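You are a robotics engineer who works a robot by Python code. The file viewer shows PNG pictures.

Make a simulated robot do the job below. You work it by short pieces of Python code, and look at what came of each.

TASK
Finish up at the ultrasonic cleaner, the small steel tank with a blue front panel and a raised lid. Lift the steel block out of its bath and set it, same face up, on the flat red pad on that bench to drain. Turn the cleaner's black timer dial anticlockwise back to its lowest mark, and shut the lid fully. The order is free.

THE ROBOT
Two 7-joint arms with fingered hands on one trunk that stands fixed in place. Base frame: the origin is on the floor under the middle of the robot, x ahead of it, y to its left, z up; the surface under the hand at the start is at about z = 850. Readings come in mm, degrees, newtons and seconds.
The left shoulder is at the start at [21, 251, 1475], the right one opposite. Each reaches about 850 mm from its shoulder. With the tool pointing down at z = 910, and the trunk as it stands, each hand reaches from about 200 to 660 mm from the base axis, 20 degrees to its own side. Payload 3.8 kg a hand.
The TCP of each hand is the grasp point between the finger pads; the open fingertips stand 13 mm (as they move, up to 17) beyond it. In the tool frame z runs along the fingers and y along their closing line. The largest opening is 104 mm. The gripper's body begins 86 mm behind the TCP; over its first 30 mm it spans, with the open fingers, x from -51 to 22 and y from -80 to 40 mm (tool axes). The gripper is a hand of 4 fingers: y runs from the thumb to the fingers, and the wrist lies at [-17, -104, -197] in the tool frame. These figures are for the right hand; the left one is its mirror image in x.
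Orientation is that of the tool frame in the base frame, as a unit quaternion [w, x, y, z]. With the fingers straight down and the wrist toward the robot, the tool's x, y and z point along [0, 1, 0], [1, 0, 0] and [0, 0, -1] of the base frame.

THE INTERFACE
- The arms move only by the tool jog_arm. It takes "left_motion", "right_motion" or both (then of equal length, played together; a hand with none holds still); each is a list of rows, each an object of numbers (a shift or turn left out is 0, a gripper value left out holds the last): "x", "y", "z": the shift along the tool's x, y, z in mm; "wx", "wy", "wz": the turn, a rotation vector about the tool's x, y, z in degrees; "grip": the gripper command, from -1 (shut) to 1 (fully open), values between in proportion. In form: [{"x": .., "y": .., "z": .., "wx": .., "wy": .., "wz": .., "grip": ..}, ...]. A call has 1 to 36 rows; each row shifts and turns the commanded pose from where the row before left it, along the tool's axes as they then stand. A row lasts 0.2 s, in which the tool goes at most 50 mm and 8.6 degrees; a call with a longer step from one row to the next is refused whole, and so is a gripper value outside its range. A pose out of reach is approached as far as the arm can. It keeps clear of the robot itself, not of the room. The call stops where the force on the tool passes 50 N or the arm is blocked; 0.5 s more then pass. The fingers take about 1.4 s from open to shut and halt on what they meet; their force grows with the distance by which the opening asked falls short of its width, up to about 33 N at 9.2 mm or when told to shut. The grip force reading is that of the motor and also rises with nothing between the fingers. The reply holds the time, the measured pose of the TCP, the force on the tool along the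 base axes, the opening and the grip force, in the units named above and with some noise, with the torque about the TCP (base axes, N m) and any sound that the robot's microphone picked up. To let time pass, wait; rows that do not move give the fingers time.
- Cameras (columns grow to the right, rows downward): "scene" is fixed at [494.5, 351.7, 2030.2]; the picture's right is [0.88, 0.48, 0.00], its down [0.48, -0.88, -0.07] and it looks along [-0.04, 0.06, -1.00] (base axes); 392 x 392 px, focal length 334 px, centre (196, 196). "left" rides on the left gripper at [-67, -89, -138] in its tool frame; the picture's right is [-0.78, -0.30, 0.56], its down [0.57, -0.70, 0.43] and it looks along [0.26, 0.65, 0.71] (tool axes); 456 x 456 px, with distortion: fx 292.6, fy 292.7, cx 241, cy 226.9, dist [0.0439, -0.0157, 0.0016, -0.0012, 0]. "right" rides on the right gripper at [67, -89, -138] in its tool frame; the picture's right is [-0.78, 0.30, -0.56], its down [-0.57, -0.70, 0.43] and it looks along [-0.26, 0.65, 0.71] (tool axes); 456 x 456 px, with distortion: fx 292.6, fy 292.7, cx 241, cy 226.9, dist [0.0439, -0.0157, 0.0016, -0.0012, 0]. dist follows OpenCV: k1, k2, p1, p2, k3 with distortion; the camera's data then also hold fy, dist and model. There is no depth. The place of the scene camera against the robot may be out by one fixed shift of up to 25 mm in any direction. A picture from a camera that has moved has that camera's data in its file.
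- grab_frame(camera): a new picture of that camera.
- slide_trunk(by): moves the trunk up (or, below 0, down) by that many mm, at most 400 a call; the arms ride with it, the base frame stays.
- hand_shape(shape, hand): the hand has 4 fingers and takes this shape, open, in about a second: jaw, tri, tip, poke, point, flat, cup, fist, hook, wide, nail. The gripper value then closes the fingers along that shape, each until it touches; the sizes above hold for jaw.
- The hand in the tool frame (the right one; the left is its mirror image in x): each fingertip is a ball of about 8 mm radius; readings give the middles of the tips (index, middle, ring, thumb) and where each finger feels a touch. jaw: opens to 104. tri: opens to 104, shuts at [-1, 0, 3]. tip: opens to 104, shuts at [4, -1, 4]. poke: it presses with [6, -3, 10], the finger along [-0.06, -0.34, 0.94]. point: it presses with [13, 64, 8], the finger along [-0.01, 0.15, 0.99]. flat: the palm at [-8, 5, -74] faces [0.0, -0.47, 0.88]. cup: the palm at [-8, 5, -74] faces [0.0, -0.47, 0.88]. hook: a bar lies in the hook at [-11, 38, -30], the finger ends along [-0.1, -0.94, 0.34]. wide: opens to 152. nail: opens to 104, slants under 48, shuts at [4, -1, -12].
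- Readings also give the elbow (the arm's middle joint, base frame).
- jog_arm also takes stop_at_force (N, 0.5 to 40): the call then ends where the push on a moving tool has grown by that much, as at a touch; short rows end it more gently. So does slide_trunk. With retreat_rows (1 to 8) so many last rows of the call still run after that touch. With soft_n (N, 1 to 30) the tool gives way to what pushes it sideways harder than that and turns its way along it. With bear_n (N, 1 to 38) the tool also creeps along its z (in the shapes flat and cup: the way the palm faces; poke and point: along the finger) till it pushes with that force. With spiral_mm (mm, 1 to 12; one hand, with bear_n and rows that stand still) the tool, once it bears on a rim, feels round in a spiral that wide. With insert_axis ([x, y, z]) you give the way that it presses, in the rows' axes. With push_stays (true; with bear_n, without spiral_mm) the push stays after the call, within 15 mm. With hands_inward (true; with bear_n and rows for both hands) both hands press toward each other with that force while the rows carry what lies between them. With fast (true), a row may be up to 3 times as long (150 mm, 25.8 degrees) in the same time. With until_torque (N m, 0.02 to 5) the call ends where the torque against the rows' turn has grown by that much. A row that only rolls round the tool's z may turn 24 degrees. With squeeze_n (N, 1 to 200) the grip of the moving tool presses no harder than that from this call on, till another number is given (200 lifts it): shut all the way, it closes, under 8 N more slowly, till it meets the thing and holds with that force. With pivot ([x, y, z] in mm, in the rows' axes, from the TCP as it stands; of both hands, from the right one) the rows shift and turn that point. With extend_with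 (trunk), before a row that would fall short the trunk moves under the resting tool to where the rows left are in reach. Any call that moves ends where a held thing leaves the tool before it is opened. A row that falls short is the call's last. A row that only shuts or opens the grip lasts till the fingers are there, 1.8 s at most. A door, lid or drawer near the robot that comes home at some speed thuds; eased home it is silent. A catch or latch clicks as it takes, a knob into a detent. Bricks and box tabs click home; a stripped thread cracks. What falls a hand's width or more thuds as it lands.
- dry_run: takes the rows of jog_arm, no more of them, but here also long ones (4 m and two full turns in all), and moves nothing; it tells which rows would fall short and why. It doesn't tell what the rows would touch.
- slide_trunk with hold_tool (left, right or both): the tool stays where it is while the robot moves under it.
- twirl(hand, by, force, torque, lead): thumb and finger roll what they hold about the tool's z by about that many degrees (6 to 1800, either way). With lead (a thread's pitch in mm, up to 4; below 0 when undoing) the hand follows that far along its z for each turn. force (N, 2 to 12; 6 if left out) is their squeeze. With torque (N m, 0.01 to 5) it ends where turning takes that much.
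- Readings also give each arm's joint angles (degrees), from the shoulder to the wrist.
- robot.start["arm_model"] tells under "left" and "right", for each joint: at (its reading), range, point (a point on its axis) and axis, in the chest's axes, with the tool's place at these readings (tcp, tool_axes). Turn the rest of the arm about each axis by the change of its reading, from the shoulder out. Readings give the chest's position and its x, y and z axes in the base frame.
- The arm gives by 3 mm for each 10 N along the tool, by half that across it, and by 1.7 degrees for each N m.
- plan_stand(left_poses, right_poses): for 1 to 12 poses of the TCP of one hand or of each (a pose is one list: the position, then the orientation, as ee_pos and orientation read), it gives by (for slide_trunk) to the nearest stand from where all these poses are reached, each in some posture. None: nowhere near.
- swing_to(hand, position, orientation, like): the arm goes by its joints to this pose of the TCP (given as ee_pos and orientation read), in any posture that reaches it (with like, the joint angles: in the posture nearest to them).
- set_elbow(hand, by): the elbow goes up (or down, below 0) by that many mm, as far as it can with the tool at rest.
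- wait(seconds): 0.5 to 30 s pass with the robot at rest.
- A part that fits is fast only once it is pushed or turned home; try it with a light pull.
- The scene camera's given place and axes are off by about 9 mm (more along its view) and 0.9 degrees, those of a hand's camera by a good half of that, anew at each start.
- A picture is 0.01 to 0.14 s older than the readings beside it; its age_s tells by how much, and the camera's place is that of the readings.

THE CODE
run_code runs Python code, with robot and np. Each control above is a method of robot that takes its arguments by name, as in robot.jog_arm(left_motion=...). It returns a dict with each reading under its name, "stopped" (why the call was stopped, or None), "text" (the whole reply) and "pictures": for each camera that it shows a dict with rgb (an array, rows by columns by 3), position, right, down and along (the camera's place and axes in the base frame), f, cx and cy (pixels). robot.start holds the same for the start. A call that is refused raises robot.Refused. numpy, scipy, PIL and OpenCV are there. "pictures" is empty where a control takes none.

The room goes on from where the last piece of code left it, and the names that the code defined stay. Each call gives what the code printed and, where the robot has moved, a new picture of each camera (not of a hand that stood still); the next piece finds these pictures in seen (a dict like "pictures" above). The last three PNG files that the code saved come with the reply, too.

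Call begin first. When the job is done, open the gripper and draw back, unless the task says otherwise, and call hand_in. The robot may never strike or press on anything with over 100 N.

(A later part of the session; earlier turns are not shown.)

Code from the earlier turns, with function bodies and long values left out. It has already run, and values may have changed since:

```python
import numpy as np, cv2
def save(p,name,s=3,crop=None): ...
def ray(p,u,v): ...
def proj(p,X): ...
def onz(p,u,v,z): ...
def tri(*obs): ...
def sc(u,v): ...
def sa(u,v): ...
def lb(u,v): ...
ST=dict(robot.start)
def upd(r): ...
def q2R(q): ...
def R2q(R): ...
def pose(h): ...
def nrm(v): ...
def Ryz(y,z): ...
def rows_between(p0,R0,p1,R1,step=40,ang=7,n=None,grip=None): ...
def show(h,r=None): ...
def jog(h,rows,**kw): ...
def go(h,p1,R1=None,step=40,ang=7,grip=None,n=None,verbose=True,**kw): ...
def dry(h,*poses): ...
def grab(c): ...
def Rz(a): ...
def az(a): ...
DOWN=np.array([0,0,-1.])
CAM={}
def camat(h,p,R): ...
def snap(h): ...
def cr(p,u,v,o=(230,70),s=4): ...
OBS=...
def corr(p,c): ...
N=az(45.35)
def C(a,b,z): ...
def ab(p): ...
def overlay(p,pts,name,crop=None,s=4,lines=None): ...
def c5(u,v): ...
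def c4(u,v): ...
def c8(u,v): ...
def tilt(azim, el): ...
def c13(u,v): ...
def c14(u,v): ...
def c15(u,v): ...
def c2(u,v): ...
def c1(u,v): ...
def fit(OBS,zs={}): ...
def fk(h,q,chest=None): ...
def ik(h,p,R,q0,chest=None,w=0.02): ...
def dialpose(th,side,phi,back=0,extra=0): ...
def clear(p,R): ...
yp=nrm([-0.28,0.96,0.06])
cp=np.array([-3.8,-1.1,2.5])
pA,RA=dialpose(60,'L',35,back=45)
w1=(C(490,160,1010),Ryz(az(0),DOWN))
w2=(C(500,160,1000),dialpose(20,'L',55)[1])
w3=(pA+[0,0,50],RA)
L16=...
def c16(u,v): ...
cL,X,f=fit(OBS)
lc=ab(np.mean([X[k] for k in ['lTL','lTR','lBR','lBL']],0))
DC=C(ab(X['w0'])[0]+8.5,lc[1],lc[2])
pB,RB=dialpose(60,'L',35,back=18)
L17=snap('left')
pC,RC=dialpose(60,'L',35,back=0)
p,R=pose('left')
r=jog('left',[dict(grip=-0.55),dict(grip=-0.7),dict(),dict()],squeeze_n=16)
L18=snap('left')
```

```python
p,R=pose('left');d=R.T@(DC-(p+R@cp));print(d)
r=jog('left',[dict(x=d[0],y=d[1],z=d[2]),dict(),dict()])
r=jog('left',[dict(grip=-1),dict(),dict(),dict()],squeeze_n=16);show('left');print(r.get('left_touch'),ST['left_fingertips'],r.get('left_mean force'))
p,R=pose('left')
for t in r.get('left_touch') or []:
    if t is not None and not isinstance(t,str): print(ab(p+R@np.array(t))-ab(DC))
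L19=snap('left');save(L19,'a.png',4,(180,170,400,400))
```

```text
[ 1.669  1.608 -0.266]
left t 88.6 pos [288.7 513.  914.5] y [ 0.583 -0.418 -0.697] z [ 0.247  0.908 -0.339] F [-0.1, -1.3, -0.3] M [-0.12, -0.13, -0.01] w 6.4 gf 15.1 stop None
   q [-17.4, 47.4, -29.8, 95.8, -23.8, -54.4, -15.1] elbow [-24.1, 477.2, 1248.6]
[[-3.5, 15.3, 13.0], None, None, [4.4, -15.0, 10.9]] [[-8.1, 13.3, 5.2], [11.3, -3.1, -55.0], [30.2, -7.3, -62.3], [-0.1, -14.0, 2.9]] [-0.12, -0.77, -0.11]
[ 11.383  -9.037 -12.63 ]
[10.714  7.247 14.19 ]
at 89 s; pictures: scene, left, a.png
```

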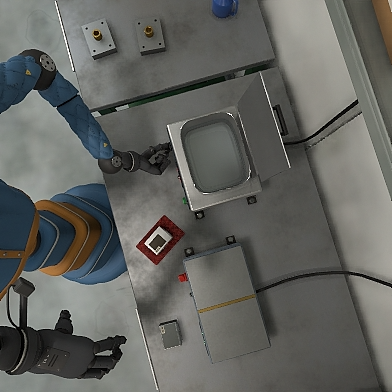

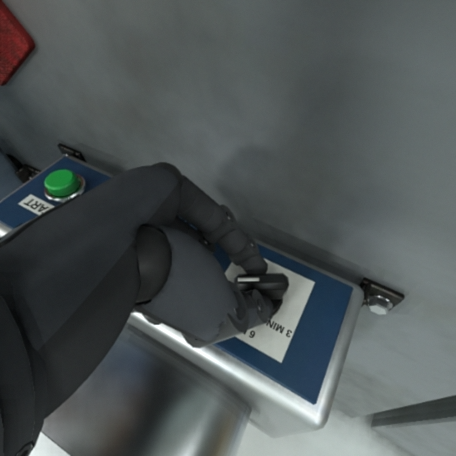

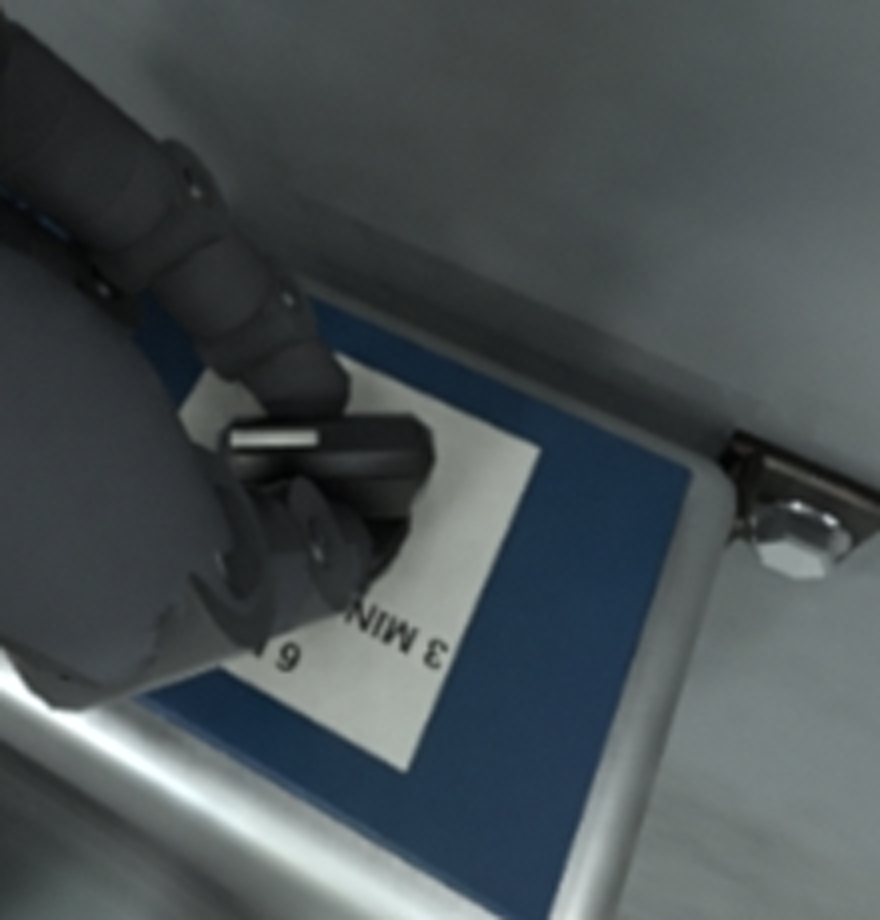

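```python
def touches(r):
    p,R=pose('left')
    for t in r.get('left_touch') or []:
        if t is not None and not isinstance(t,str): print('  touch rel dial',ab(p+R@np.array(t))-ab(DC))
def shift(v,n=1,still=2,**kw):
    p,R=pose('left');d=R.T@np.array(v,float)/n
    return jog('left',[dict(x=float(d[0]),y=float(d[1]),z=float(d[2]))]*n+[dict()]*still,**kw)
r=jog('left',[dict(grip=-0.6),dict(),dict()]);show('left')
p,R=pose('left');print(ab(p+R@cp)-ab(DC))
r=shift(DC-2.5*N-(p+R@cp));p,R=pose('left');print(ab(p+R@cp)-ab(DC))
r=jog('left',[dict(grip=-1),dict(),dict(),dict()],squeeze_n=16);show('left');print(ST['left_fingertips'],r.get('left_mean force'));touches(r)
p,R=pose('left');print(ab(p+R@cp)-ab(DC))
L19=snap('left');save(L19,'a.png',4,(180,170,400,400))
```

```text
left t 90.0 pos [288.8 513.5 914.8] y [ 0.579 -0.416 -0.701] z [ 0.244  0.909 -0.338] F [0.0, 0.1, -0.5] M [0.0, -0.03, 0.02] w 20.8 gf 0.0 stop None
   q [-17.3, 47.5, -29.9, 95.8, -23.6, -54.6, -15.4] elbow [-21.7, 478.4, 1247.1]
[ 1.192 -1.823  2.487]
[-2.621 -0.951 -1.613]
left t 92.8 pos [284.  511.6 911.3] y [ 0.58  -0.415 -0.701] z [ 0.241  0.909 -0.339] F [-2.6, 0.9, -0.9] M [0.01, -0.04, 0.02] w 3.9 gf 16.1 stop None
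   q [-17.9, 47.2, -29.9, 95.7, -24.5, -54.5, -14.7] elbow [-26.7, 479.4, 1248.7]
[[-7.0, 8.5, 3.6], [11.3, -3.4, -56.9], [29.9, -6.4, -63.6], [0.9, -11.9, 4.0]] [-0.48, 0.55, 0.06]
  touch rel dial [-2.939 -1.216 -6.001]
  touch rel dial [-2.707  3.066  4.286]
[-3.546  0.255 -1.014]
at 93 s; pictures: scene, left, a.png
```

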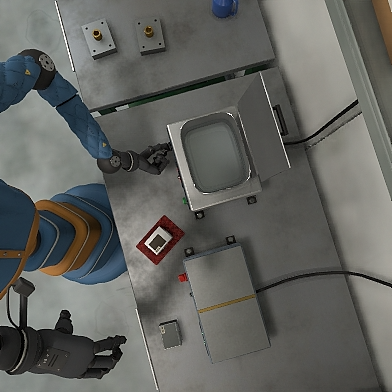

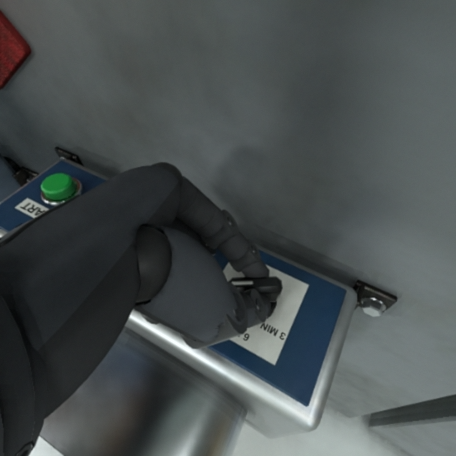

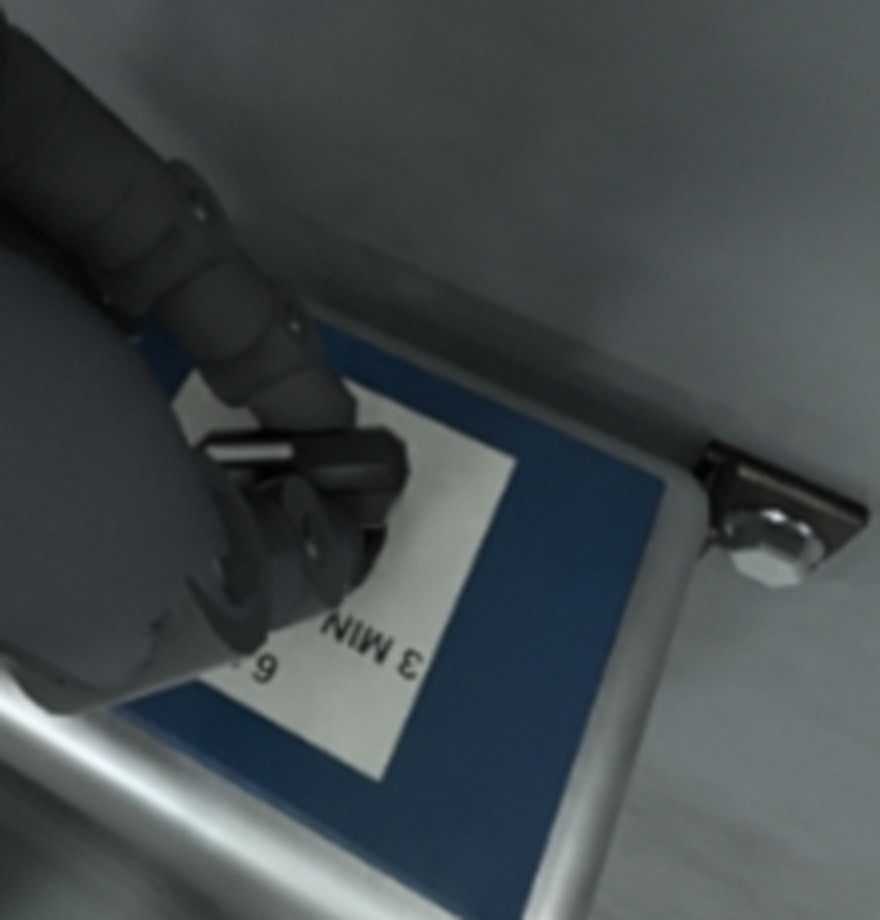

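```python
def turn(deg,step=4,**kw):
    p,R=pose('left');n=int(np.ceil(abs(deg)/step));w=R.T@N*deg/n
    piv=R.T@(DC-p)
    rows=[dict(wx=float(w[0]),wy=float(w[1]),wz=float(w[2]))]*n+[dict()]*3
    r=jog('left',rows,pivot=[float(x) for x in piv],**kw);show('left');touches(r)
    print('  torque about N',np.array(ST['left_moment'])@N,'meanF',r.get('left_mean force'),[l for l in r['text'].split('\n') if 'sound' in l or 'click' in l or 'heard' in l])
    return r
r=turn(-20,until_torque=0.5)
L20=snap('left');save(L20,'a.png',4,(180,170,400,400))
```

```text
left t 94.6 pos [282.8 513.2 913.5] y [ 0.722 -0.552 -0.417] z [ 0.342  0.809 -0.478] F [-1.8, 2.3, -0.2] M [0.08, -0.01, 0.07] w 3.2 gf 15.8 stop None
   q [-28.1, 48.0, -20.6, 95.6, -38.8, -36.3, 9.8] elbow [-59.5, 483.8, 1263.4]
  touch rel dial [-2.962 -1.919 -2.664]
  touch rel dial [-0.628  5.93   4.99 ]
  torque about N 0.04910780133177019 meanF [-2.82, 1.79, -0.87] []
at 95 s; pictures: scene, left, a.png
```

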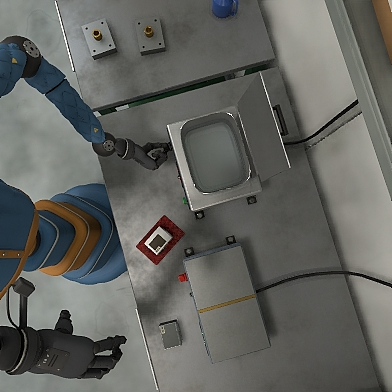

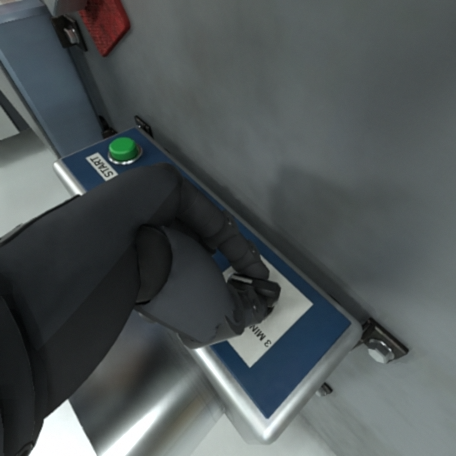

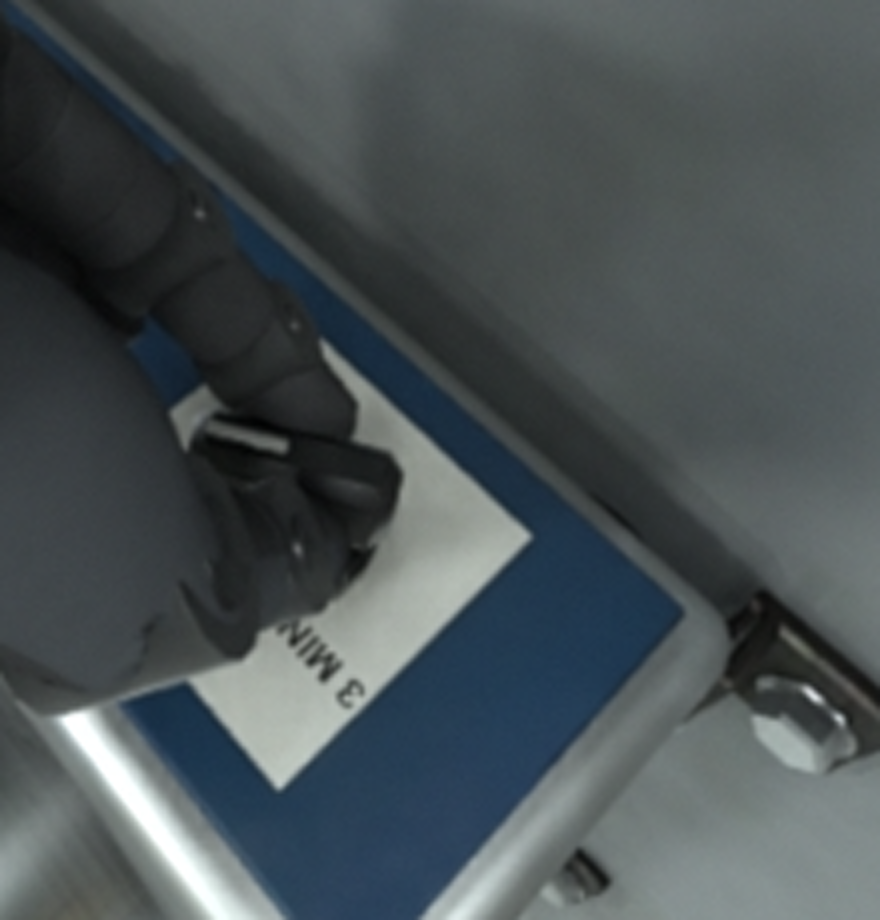

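```python
def ptr(c,u0,u1):
    c=corr(c,cL);o=[]
    for uv in (u0,u1):
        a,d=ray(c,*cr(c,*uv,(180,170),4)[1:]);o.append(ab(a+d*(558.2-a@N)/(d@N)))
    e=o[1]-o[0];return np.degrees(np.arctan2(-e[1],e[2])),o[0]
print(ptr(L19,(292,451),(207,453)),ptr(L20,(287,446),(208,426)))
r=jog('left',[dict(grip=-1),dict(),dict(),dict()],squeeze_n=28);show('left');touches(r);print(ST['left_fingertips'])
r=turn(-14,until_torque=0.5);print(ST['left_fingertips'])
L21=snap('left');save(L21,'a.png',4,(180,170,400,400))
```

```text
(np.float64(60.20927265555418), array([558.2  , 160.225, 912.467])) (np.float64(57.32400132214817), array([558.2  , 161.732, 911.9  ]))
left t 95.6 pos [282.8 513.3 913.5] y [ 0.722 -0.552 -0.417] z [ 0.342  0.809 -0.478] F [-3.1, 1.9, -1.1] M [0.08, -0.06, 0.05] w 2.3 gf 28.1 stop None
   q [-28.1, 48.0, -20.6, 95.5, -38.8, -36.2, 9.8] elbow [-59.5, 483.8, 1263.4]
  touch rel dial [-3.353 -1.711 -3.569]
  touch rel dial [-1.493  4.797  4.455]
[[-7.1, 7.2, 3.0], [10.6, -1.8, -57.0], [29.5, -3.9, -64.8], [3.1, -10.8, 2.0]]
left t 97.1 pos [282.2 513.7 912.5] y [ 0.775 -0.603 -0.187] z [ 0.433  0.723 -0.539] F [-3.2, 1.0, 0.7] M [0.03, 0.0, 0.04] w 1.7 gf 27.9 stop None
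   q [-34.9, 40.3, -7.4, 92.3, -62.6, -20.0, 33.3] elbow [-98.0, 454.8, 1254.2]
  touch rel dial [-3.28  -2.645 -4.217]
  touch rel dial [-2.671  6.563  1.611]
  torque about N 0.021083224364981244 meanF [-2.48, 0.63, 0.26] []
[[-7.1, 7.2, 3.0], [10.6, -1.8, -57.0], [29.5, -3.9, -64.8], [2.5, -10.6, 1.7]]
at 97 s; pictures: scene, left, a.png
```

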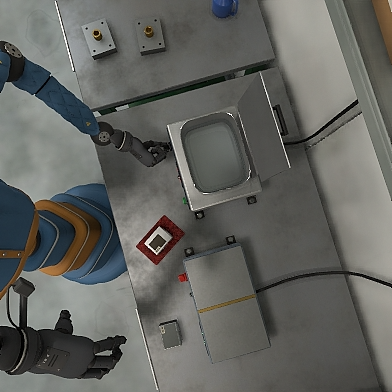

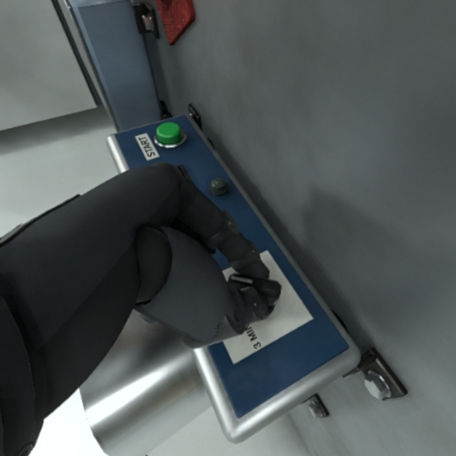

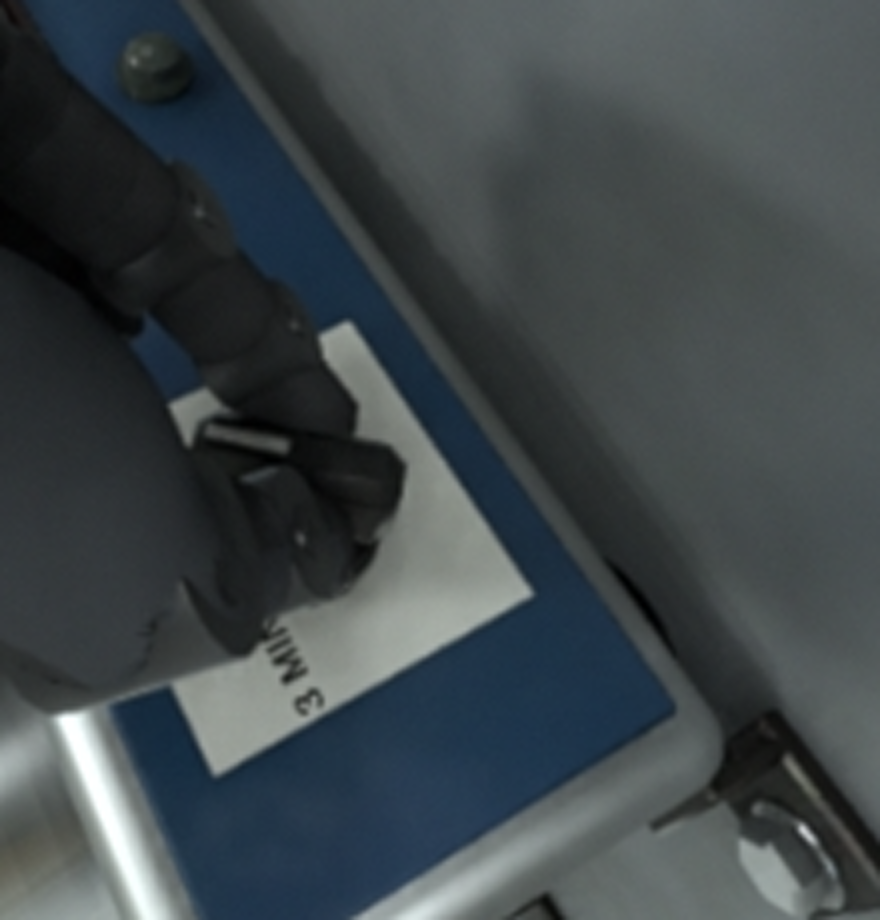

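```python
print(ptr(L21,(289,447),(207,429)))
r=turn(-30,until_torque=0.5);print(ST['left_fingertips'],clear(*pose('left')));print(r['text'][-400:])
L22=snap('left');save(L22,'a.png',4,(180,170,400,400))
```

```text
(np.float64(41.22605340297183), array([558.2  , 161.096, 910.315]))
left t 99.4 pos [281.8 516.3 913.5] y [ 0.746 -0.58   0.326] z [ 0.644  0.508 -0.571] F [-1.7, 1.9, 3.0] M [0.0, 0.05, 0.04] w 2.0 gf 28.2 stop None
   q [-28.9, 48.8, -25.7, 75.0, -116.9, -44.1, 119.2] elbow [-62.3, 484.8, 1269.4]
  touch rel dial [-2.596 -4.446 -1.982]
  touch rel dial [-0.947  7.961 -1.479]
  torque about N 0.03557065154089898 meanF [-2.19, 2.1, 2.59] []
[[-7.1, 7.2, 3.0], [10.6, -1.8, -57.0], [29.5, -3.9, -64.8], [1.3, -11.3, 2.5]] (31, 8, 21, 5)
0, 59.6, 2.8], [-11.5, 60.0, 3.4], [-34.8, 59.2, 0.2], [-0.2, -59.9, 1.4]]
right_joint angles: [103.3, 4.3, -85.3, 102.0, -112.8, 97.4, -84.7]
right_elbow: [334.8, -243.6, 1549.2]
left joints allow a turn about the tool's z of: [250.0, -210.0]
trunk travel left (down, up): [-625.0, 131.0]
chest position: [3.3, 3.9, 1475.9]
chest axes: [[1.0, 0.0, -0.005], [0.0, 1.0, -0.0016], [0.005, 0.0016, 1.0]]
at 99 s; pictures: scene, left, a.png
```

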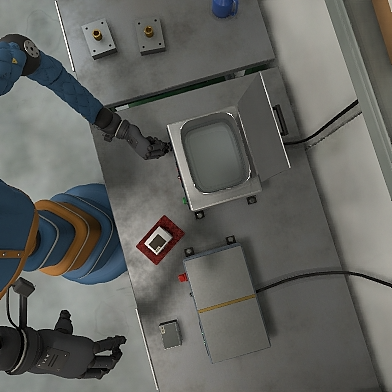

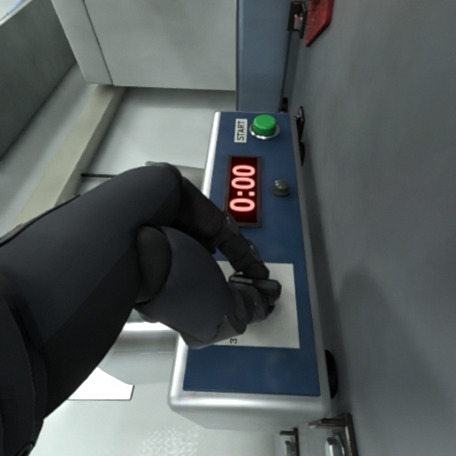

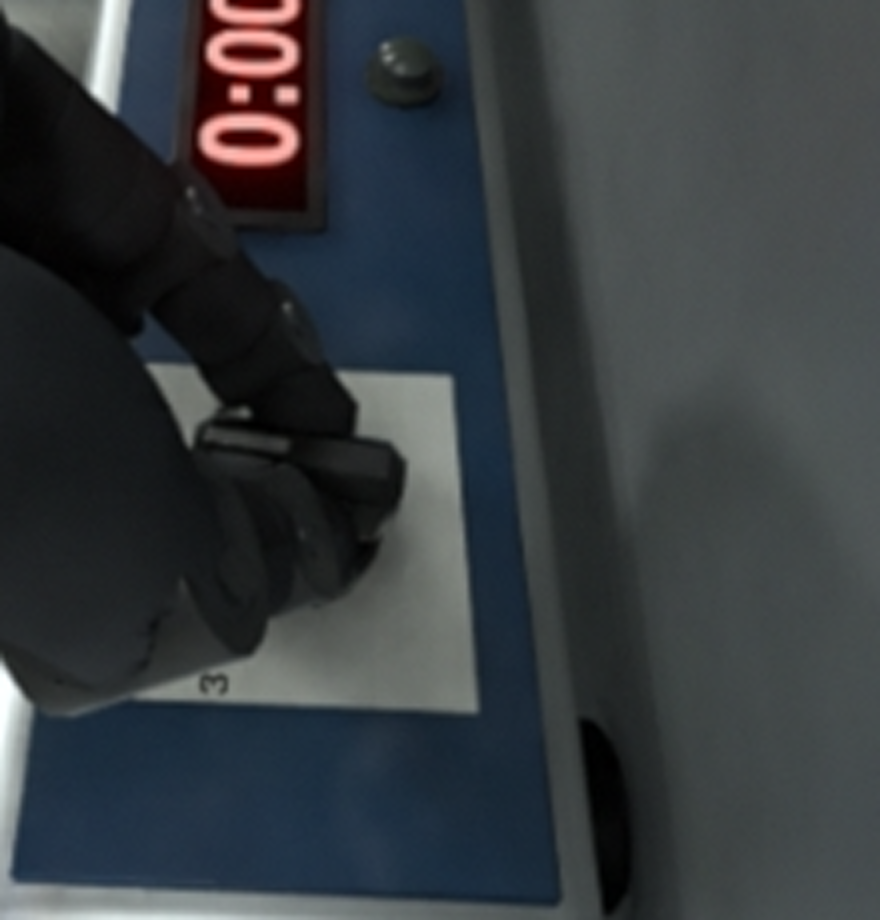

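```python
print(ptr(L22,(290,444),(204,434)))
r=turn(-8,until_torque=0.5);print(clear(*pose('left')),[k for k in r if k not in robot.start])
r=jog('left',[dict(grip=-0.7),dict(grip=-0.35),dict()]);show('left');print(r['text'][-200:])
r=shift(-25*N,n=3);show('left')
L23=snap('left');save(L23,'a.png',4,(180,170,400,400))
```

```text
(np.float64(4.913141686437087), array([558.2  , 160.373, 911.507]))
left t 100.5 pos [281.5 516.7 913.5] y [ 0.709 -0.537  0.458] z [ 0.7    0.455 -0.55 ] F [-2.0, 2.3, 2.5] M [0.06, 0.06, 0.04] w 2.0 gf 28.1 stop None
   q [-25.5, 47.6, -29.9, 68.1, -121.3, -52.9, 130.9] elbow [-56.7, 477.5, 1259.1]
  touch rel dial [-1.33  -4.205 -0.653]
  touch rel dial [-0.516  6.65  -2.24 ]
  torque about N 0.08485123057904126 meanF [-1.37, 1.83, 2.83] ['heard: click']
(20, 8, 21, 5) ['left_mean force', 'left_touch', 'right_mean force', "left joints allow a turn about the tool's z of", 'heard']
left t 102.5 pos [282.3 514.1 912.4] y [ 0.708 -0.538  0.459] z [ 0.701  0.453 -0.551] F [-0.5, -0.3, 0.0] M [0.0, -0.01, -0.01] w 34.3 gf 0.0 stop None
   q [-25.4, 47.5, -29.9, 68.0, -121.3, -52.9, 130.9] elbow [-54.7, 478.7, 1259.0]
rn about the tool's z of: [130.0, -100.0]
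trunk travel left (down, up): [-625.0, 131.0]
chest position: [4.1, 2.5, 1474.9]
chest axes: [[1.0, 0.0, -0.0054], [0.0, 1.0, -0.0016], [0.0054, 0.0016, 1.0]]
left t 103.6 pos [263.4 496.6 912.9] y [ 0.708 -0.535  0.46 ] z [ 0.7    0.454 -0.551] F [-0.4, 0.6, -0.7] M [0.03, 0.02, 0.0] w 34.3 gf 0.0 stop None
   q [-28.7, 46.7, -29.3, 71.3, -120.3, -54.0, 127.5] elbow [-67.5, 473.1, 1257.7]
at 104 s; pictures: scene, left, a.png
```

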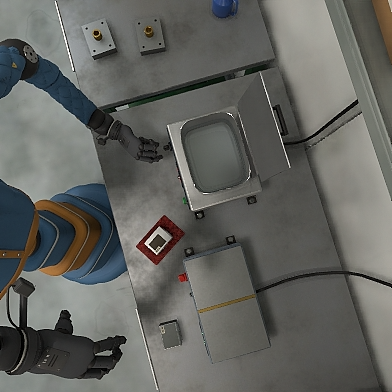

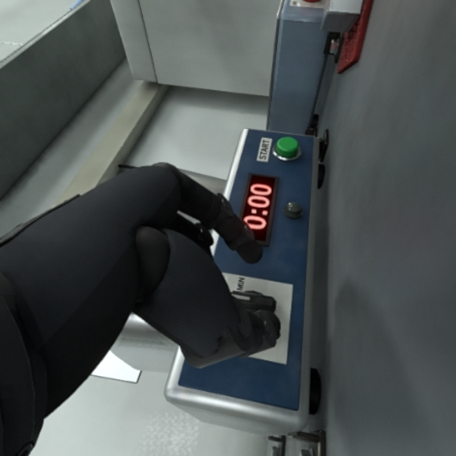

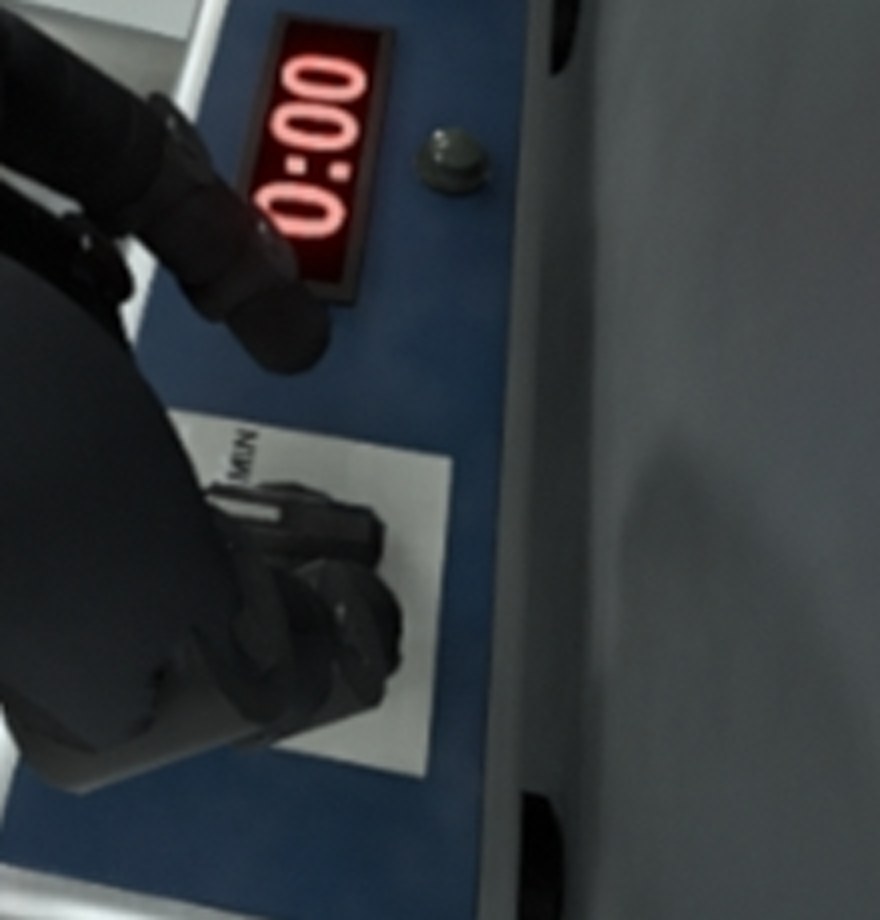

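```python
print(ptr(L23,(279,514),(210,501)))
DC2=DC-2.5*N
def dp(th,side,phi,back=0): return dialpose(th,side,phi,back+2.5)
p,R=pose('left')
w0=(C(490,165,975),dialpose(5,'L',45)[1])
w1=(C(490,160,1000),Ryz(az(20),DOWN));w2=(C(500,160,1000),Ryz(az(85),DOWN));w3=(C(515,160,975),dp(-10,'R',45)[1]);w4=dp(-10,'R',42,40)
ws=[w0,w1,w2,w3,w4,dp(-10,'R',42),dp(-40,'R',42),dp(-72,'R',42)]
print([clear(*w) for w in ws])
r=dry('left',*ws)
q=np.array(ST['left_joint angles'])
for w in ws:
    q,e=ik('left',*w,q);print(q.round(),round(e,1),fk('left',q)[2][3].round(),fk('left',q)[2][5].round())
```

```text
(np.float64(0.6078234235822186), array([558.2  , 161.726, 911.449]))
[(125, 0, 104, 0), (158, 0, 75, 0), (158, 0, 63, 0), (114, 5, 78, 0), (45, 3, 68, 6), (45, 3, 28, 6), (34, 0, 28, 6), (13, 1, 28, 6)]
every row is in reach
left fingertips at the last pose, as now bent (base frame): [[277.0, 519.0, 885.0], [238.0, 496.0, 926.0], [233.0, 476.0, 931.0], [289.0, 513.0, 934.0]]
[-44.  70. -30. 108. -76. -48.  88.] 0.0 [ -49.  548. 1368.] [  51.  436. 1110.]
[-42.  90. -27. 122. -20. -46. 123.] 0.0 [  31.  573. 1447.] [ 127.  441. 1197.]
[-20.  61. -23. 121.  12. -94. 129.] 0.0 [ -11.  528. 1312.] [ 212.  366. 1197.]
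[-22.  11.   6. 110. -29. -92. 169.] 0.0 [ -72.  314. 1172.] [ 224.  327. 1137.]
[-18.  -1.  15.  94. -41. -73. 169.] 0.0 [ -50.  250. 1160.] [ 223.  325. 1064.]
[-12.   2.  16.  89. -39. -72. 167.] 0.0 [ -21.  269. 1155.] [ 251.  353. 1064.]
[-22.   6.  24.  98.  -2. -57. 162.] 0.0 [ -75.  296. 1170.] [ 187.  416. 1089.]
[-27.  10.  31.  89.  52. -41. 137.] 0.0 [-102.  324. 1185.] [ 120.  483. 1063.]
at 104 s; pictures: scene
```

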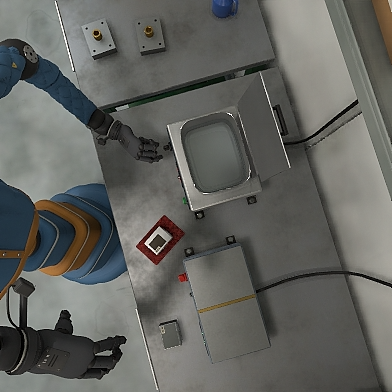

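```python
for w in ws[:4]:
    r=go('left',*w,step=20,ang=6)
    if r['stopped']: break
if not r['stopped']: r=go('left',*ws[4],step=12)
p,R=pose('left');print(ab(p+R@cp)-ab(DC))
L24=snap('left');overlay(corr(L24,cL),[X[k] for k in ['lTL','lTR','lBR','lBL','w0']],'a.png',(180,170,400,400),4)
```

```text
left t 104.9 pos [227.5 464.5 974. ] y [ 0.807 -0.571  0.152] z [ 0.492  0.507 -0.708] F [0.4, -0.3, -0.3] M [0.0, 0.03, 0.02] w 34.4 gf 0.1 stop None
   q [-56.0, 52.3, -5.0, 108.8, -84.5, -29.0, 82.4] elbow [-128.7, 505.9, 1342.0]
left t 107.8 pos [ 231.   460.6 1001.2] y [ 0.941  0.339 -0.001] z [-0.002  0.001 -1.   ] F [-0.5, 0.2, -0.3] M [0.01, 0.02, 0.02] w 34.4 gf 0.1 stop None
   q [-62.4, 65.8, 9.0, 122.8, -5.0, -40.6, 86.0] elbow [-79.9, 547.3, 1387.7]
left t 110.2 pos [237.1 469.8 999.1] y [ 0.092  0.996 -0.002] z [ 0.002 -0.002 -1.   ] F [-0.2, -0.4, 0.0] M [0.02, -0.01, 0.0] w 34.4 gf 0.1 stop None
   q [-28.8, 38.8, -1.3, 121.8, -3.3, -95.8, 104.5] elbow [-76.0, 451.6, 1240.8]
left t 113.6 pos [248.3 477.8 975.6] y [-0.82   0.472 -0.324] z [ 0.543  0.46  -0.703] F [-0.2, 0.3, 0.2] M [-0.01, -0.02, -0.02] w 34.4 gf 0.0 stop None
   q [-22.2, 6.4, 8.4, 111.2, -31.8, -89.6, 165.6] elbow [-73.3, 290.3, 1170.4]
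left t 115.1 pos [249.8 484.1 908.4] y [-0.816  0.474 -0.331] z [ 0.557  0.491 -0.67 ] F [0.2, 0.2, -0.2] M [-0.02, 0.0, -0.02] w 34.4 gf 0.0 stop None
   q [-19.0, 2.6, 10.3, 95.2, -38.1, -75.9, 172.7] elbow [-56.2, 271.9, 1163.7]
[-42.408   1.686  -0.235]
at 115 s; pictures: scene, left, a.png
```

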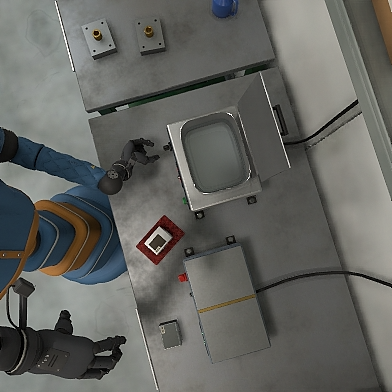

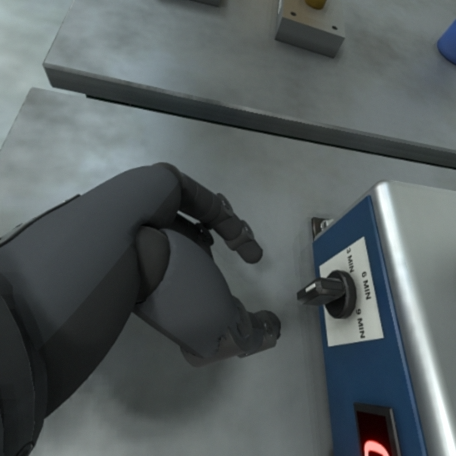

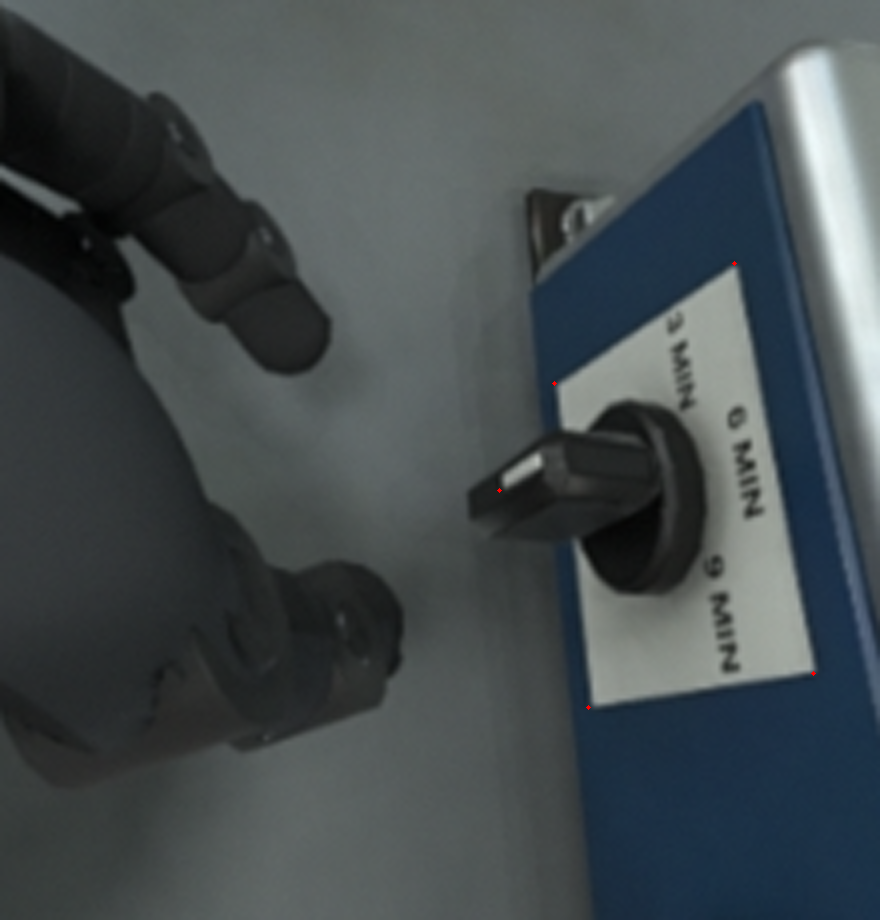

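```python
r=go('left',*dp(-10,'R',42,12),step=5,stop_at_force=3)
p,R=pose('left');print(ab(p+R@cp)-ab(DC))
r=shift(DC-2.5*N-(p+R@cp),n=4,stop_at_force=3);show('left')
p,R=pose('left');print(ab(p+R@cp)-ab(DC))
r=jog('left',[dict(grip=-0.65),dict()],squeeze_n=12);touches(r)
r=jog('left',[dict(grip=-1),dict(),dict(),dict()],squeeze_n=12);show('left');print(ST['left_fingertips'],r.get('left_mean force'));touches(r)
L25=snap('left');save(L25,'a.png',4,(180,170,400,400))
```

```text
left t 116.8 pos [271.6 501.5 908.2] y [-0.81   0.482 -0.334] z [ 0.565  0.489 -0.665] F [-0.1, -1.0, -0.4] M [-0.02, -0.02, 0.03] w 34.4 gf 0.0 stop None
   q [-15.4, 4.4, 11.5, 91.7, -36.8, -74.8, 171.3] elbow [-36.6, 278.8, 1158.6]
[-14.713  -1.633  -0.408]
left t 118.2 pos [279.6 510.7 909.1] y [-0.809  0.483 -0.334] z [ 0.565  0.486 -0.667] F [-0.1, -0.1, 0.5] M [0.01, 0.0, 0.02] w 34.4 gf 0.0 stop None
   q [-14.0, 5.3, 12.2, 90.3, -36.1, -74.4, 170.5] elbow [-30.2, 285.4, 1157.0]
[-2.542 -0.865  0.479]
left t 121.5 pos [280.  510.8 909.1] y [-0.809  0.483 -0.334] z [ 0.565  0.486 -0.667] F [1.1, 0.8, 0.5] M [0.03, 0.02, -0.01] w 6.3 gf 4.9 stop None
   q [-14.0, 5.3, 12.2, 90.2, -36.1, -74.4, 170.5] elbow [-30.2, 285.4, 1157.0]
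[[-7.9, 9.9, 4.0], [11.6, -2.7, -54.7], [30.4, -6.6, -63.1], [-0.5, -12.0, 3.4]] [0.36, 0.23, 0.22]
  touch rel dial [-1.544  4.879 -1.592]
  touch rel dial [-2.333 -5.823  1.049]
at 122 s; pictures: scene, left, a.png
```

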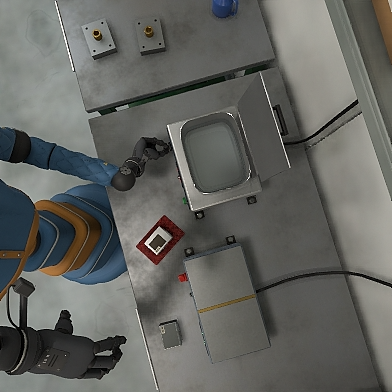

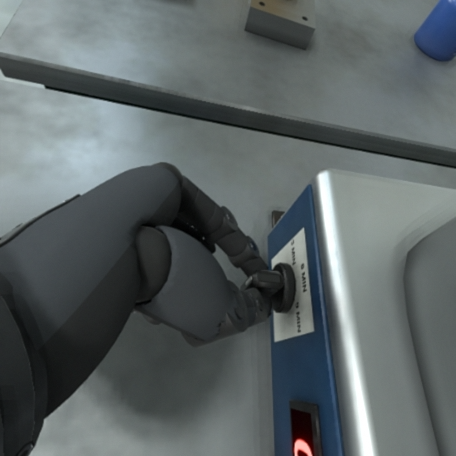

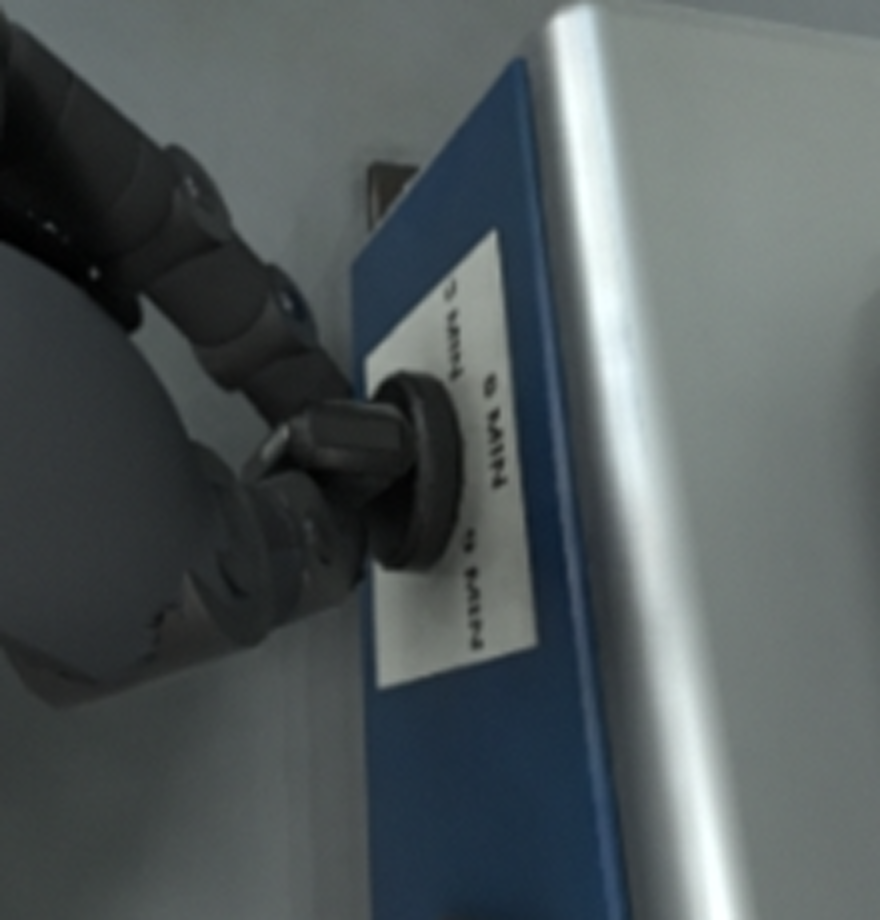

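```python
r=jog('left',[dict(grip=-1),dict(),dict(),dict()],squeeze_n=28);show('left');touches(r)
r=turn(-20,until_torque=0.4)
La=snap('left')
if not r['stopped']: r=turn(-25,until_torque=0.4)
print(clear(*pose('left')))
L26=snap('left');save(La,'a.png',4,(180,170,400,400));save(L26,'b.png',4,(180,170,400,400))
```

```text
left t 122.5 pos [280.  511.  909.2] y [-0.809  0.483 -0.334] z [ 0.565  0.486 -0.667] F [1.8, 1.0, 0.7] M [-0.02, -0.02, 0.03] w 5.2 gf 13.4 stop None
   q [-13.9, 5.3, 12.2, 90.2, -36.0, -74.5, 170.5] elbow [-30.2, 286.0, 1158.1]
  touch rel dial [-0.882  4.978 -1.059]
  touch rel dial [-2.175 -6.043  1.349]
left t 124.1 pos [279.1 512.5 908.8] y [-0.694  0.36  -0.624] z [ 0.72   0.328 -0.612] F [2.4, 3.6, -0.5] M [0.01, 0.07, 0.1] w 3.8 gf 27.7 stop None
   q [-20.1, 6.1, 19.7, 97.7, -14.3, -63.6, 166.5] elbow [-65.9, 295.9, 1167.5]
  touch rel dial [-0.231  5.056 -2.955]
  touch rel dial [-3.433 -4.61   2.698]
  torque about N 0.05682665361225232 meanF [1.34, 3.28, 0.38] []
left t 126.4 pos [280.3 511.1 909.1] y [-0.455  0.127 -0.881] z [ 0.886  0.166 -0.433] F [0.5, 3.1, 0.9] M [0.01, 0.08, 0.07] w 3.7 gf 28.0 stop None
   q [-27.8, 11.6, 24.4, 96.7, 19.7, -46.5, 160.5] elbow [-101.0, 329.5, 1185.6]
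  touch rel dial [-0.169  1.379 -5.897]
  touch rel dial [-2.43  -4.406  3.553]
  torque about N 0.06394078392043212 meanF [0.64, 2.94, 0.86] []
(24, 0, 27, 6)
at 127 s; pictures: scene, left, a.png, b.png
```

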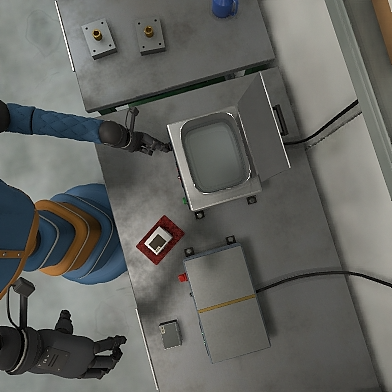

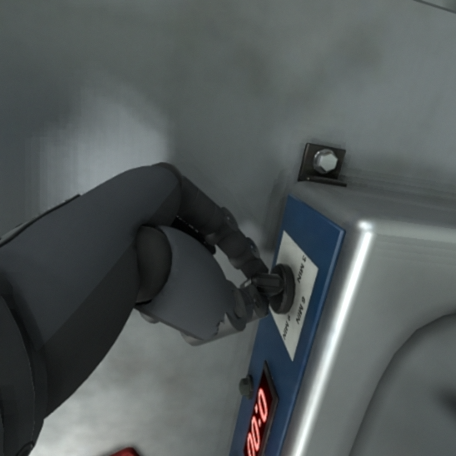

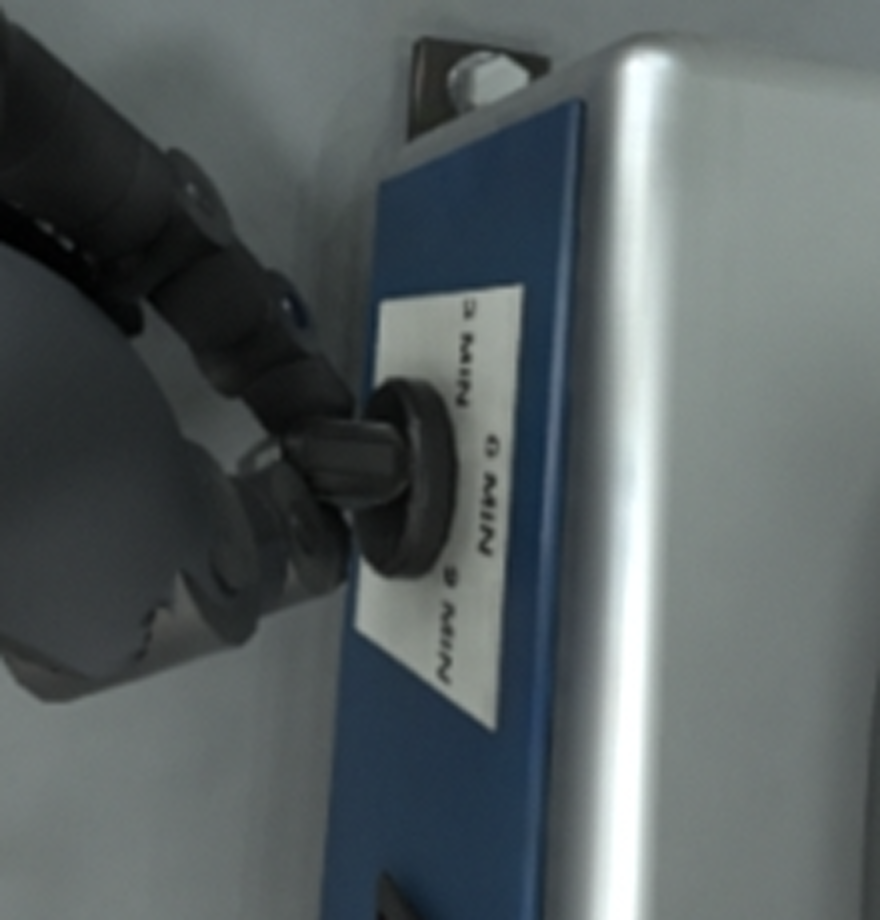

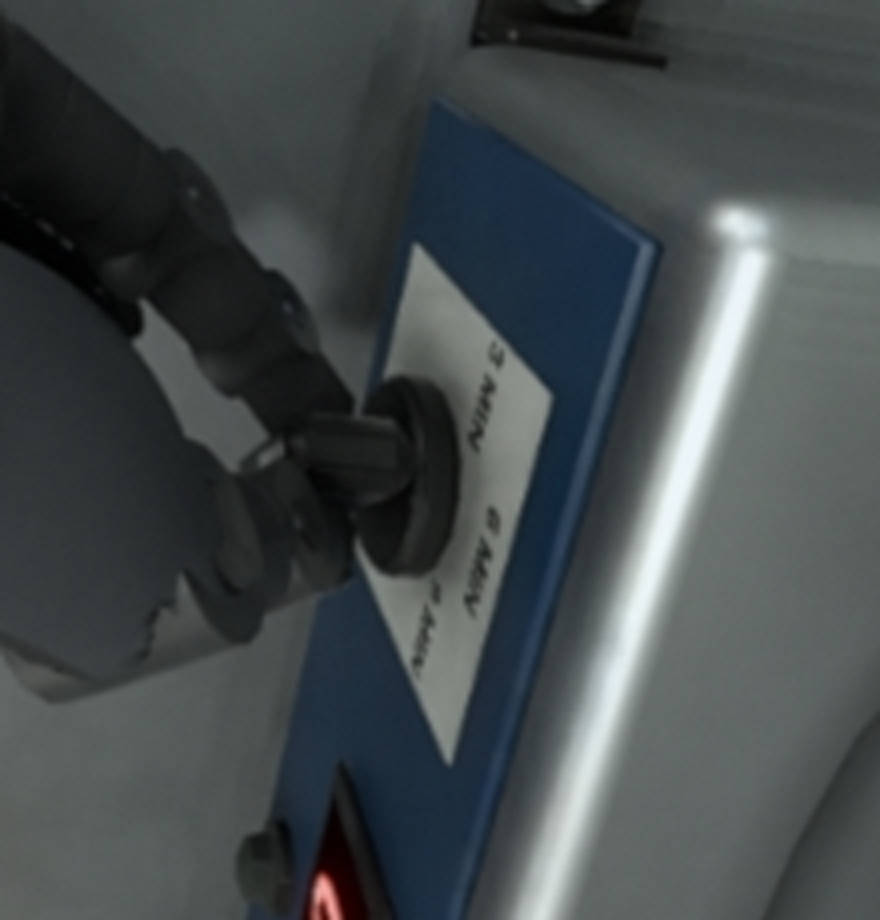

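```python
for d in (-10,-7,-5,-4):
    r=turn(d,step=3,until_torque=0.3);print(clear(*pose('left')))
    if r['stopped'] or r.get('heard') or np.linalg.norm(r['left_mean force'])>7: break
L27=snap('left');save(L27,'b.png',4,(180,170,400,400))
```

```text
left t 128.1 pos [280.4 510.7 909.2] y [-0.34   0.021 -0.94 ] z [ 0.935  0.116 -0.335] F [2.0, 1.0, 1.6] M [0.0, 0.05, 0.0] w 4.0 gf 27.9 stop None
   q [-29.6, 13.2, 26.0, 93.1, 37.3, -39.6, 151.6] elbow [-109.7, 337.2, 1192.4]
  touch rel dial [-0.951  1.32  -5.797]
  touch rel dial [-2.942 -4.49   5.002]
  torque about N 0.03557065154089898 meanF [2.07, 1.22, 1.26] []
(19, 0, 27, 6)
left t 129.4 pos [279.6 511.2 910.2] y [-0.254 -0.064 -0.965] z [ 0.961  0.095 -0.259] F [2.0, 0.0, 0.5] M [0.05, 0.01, -0.02] w 3.9 gf 27.8 stop None
   q [-31.3, 16.3, 24.7, 89.7, 52.6, -34.3, 144.8] elbow [-117.8, 351.5, 1198.7]
  touch rel dial [-1.384  1.817 -4.338]
  touch rel dial [-2.318 -1.452  5.78 ]
  torque about N 0.04225283758314854 meanF [1.95, 0.13, 1.92] ['heard: click']
(14, 1, 28, 6)
at 129 s; pictures: scene, left, b.png
```

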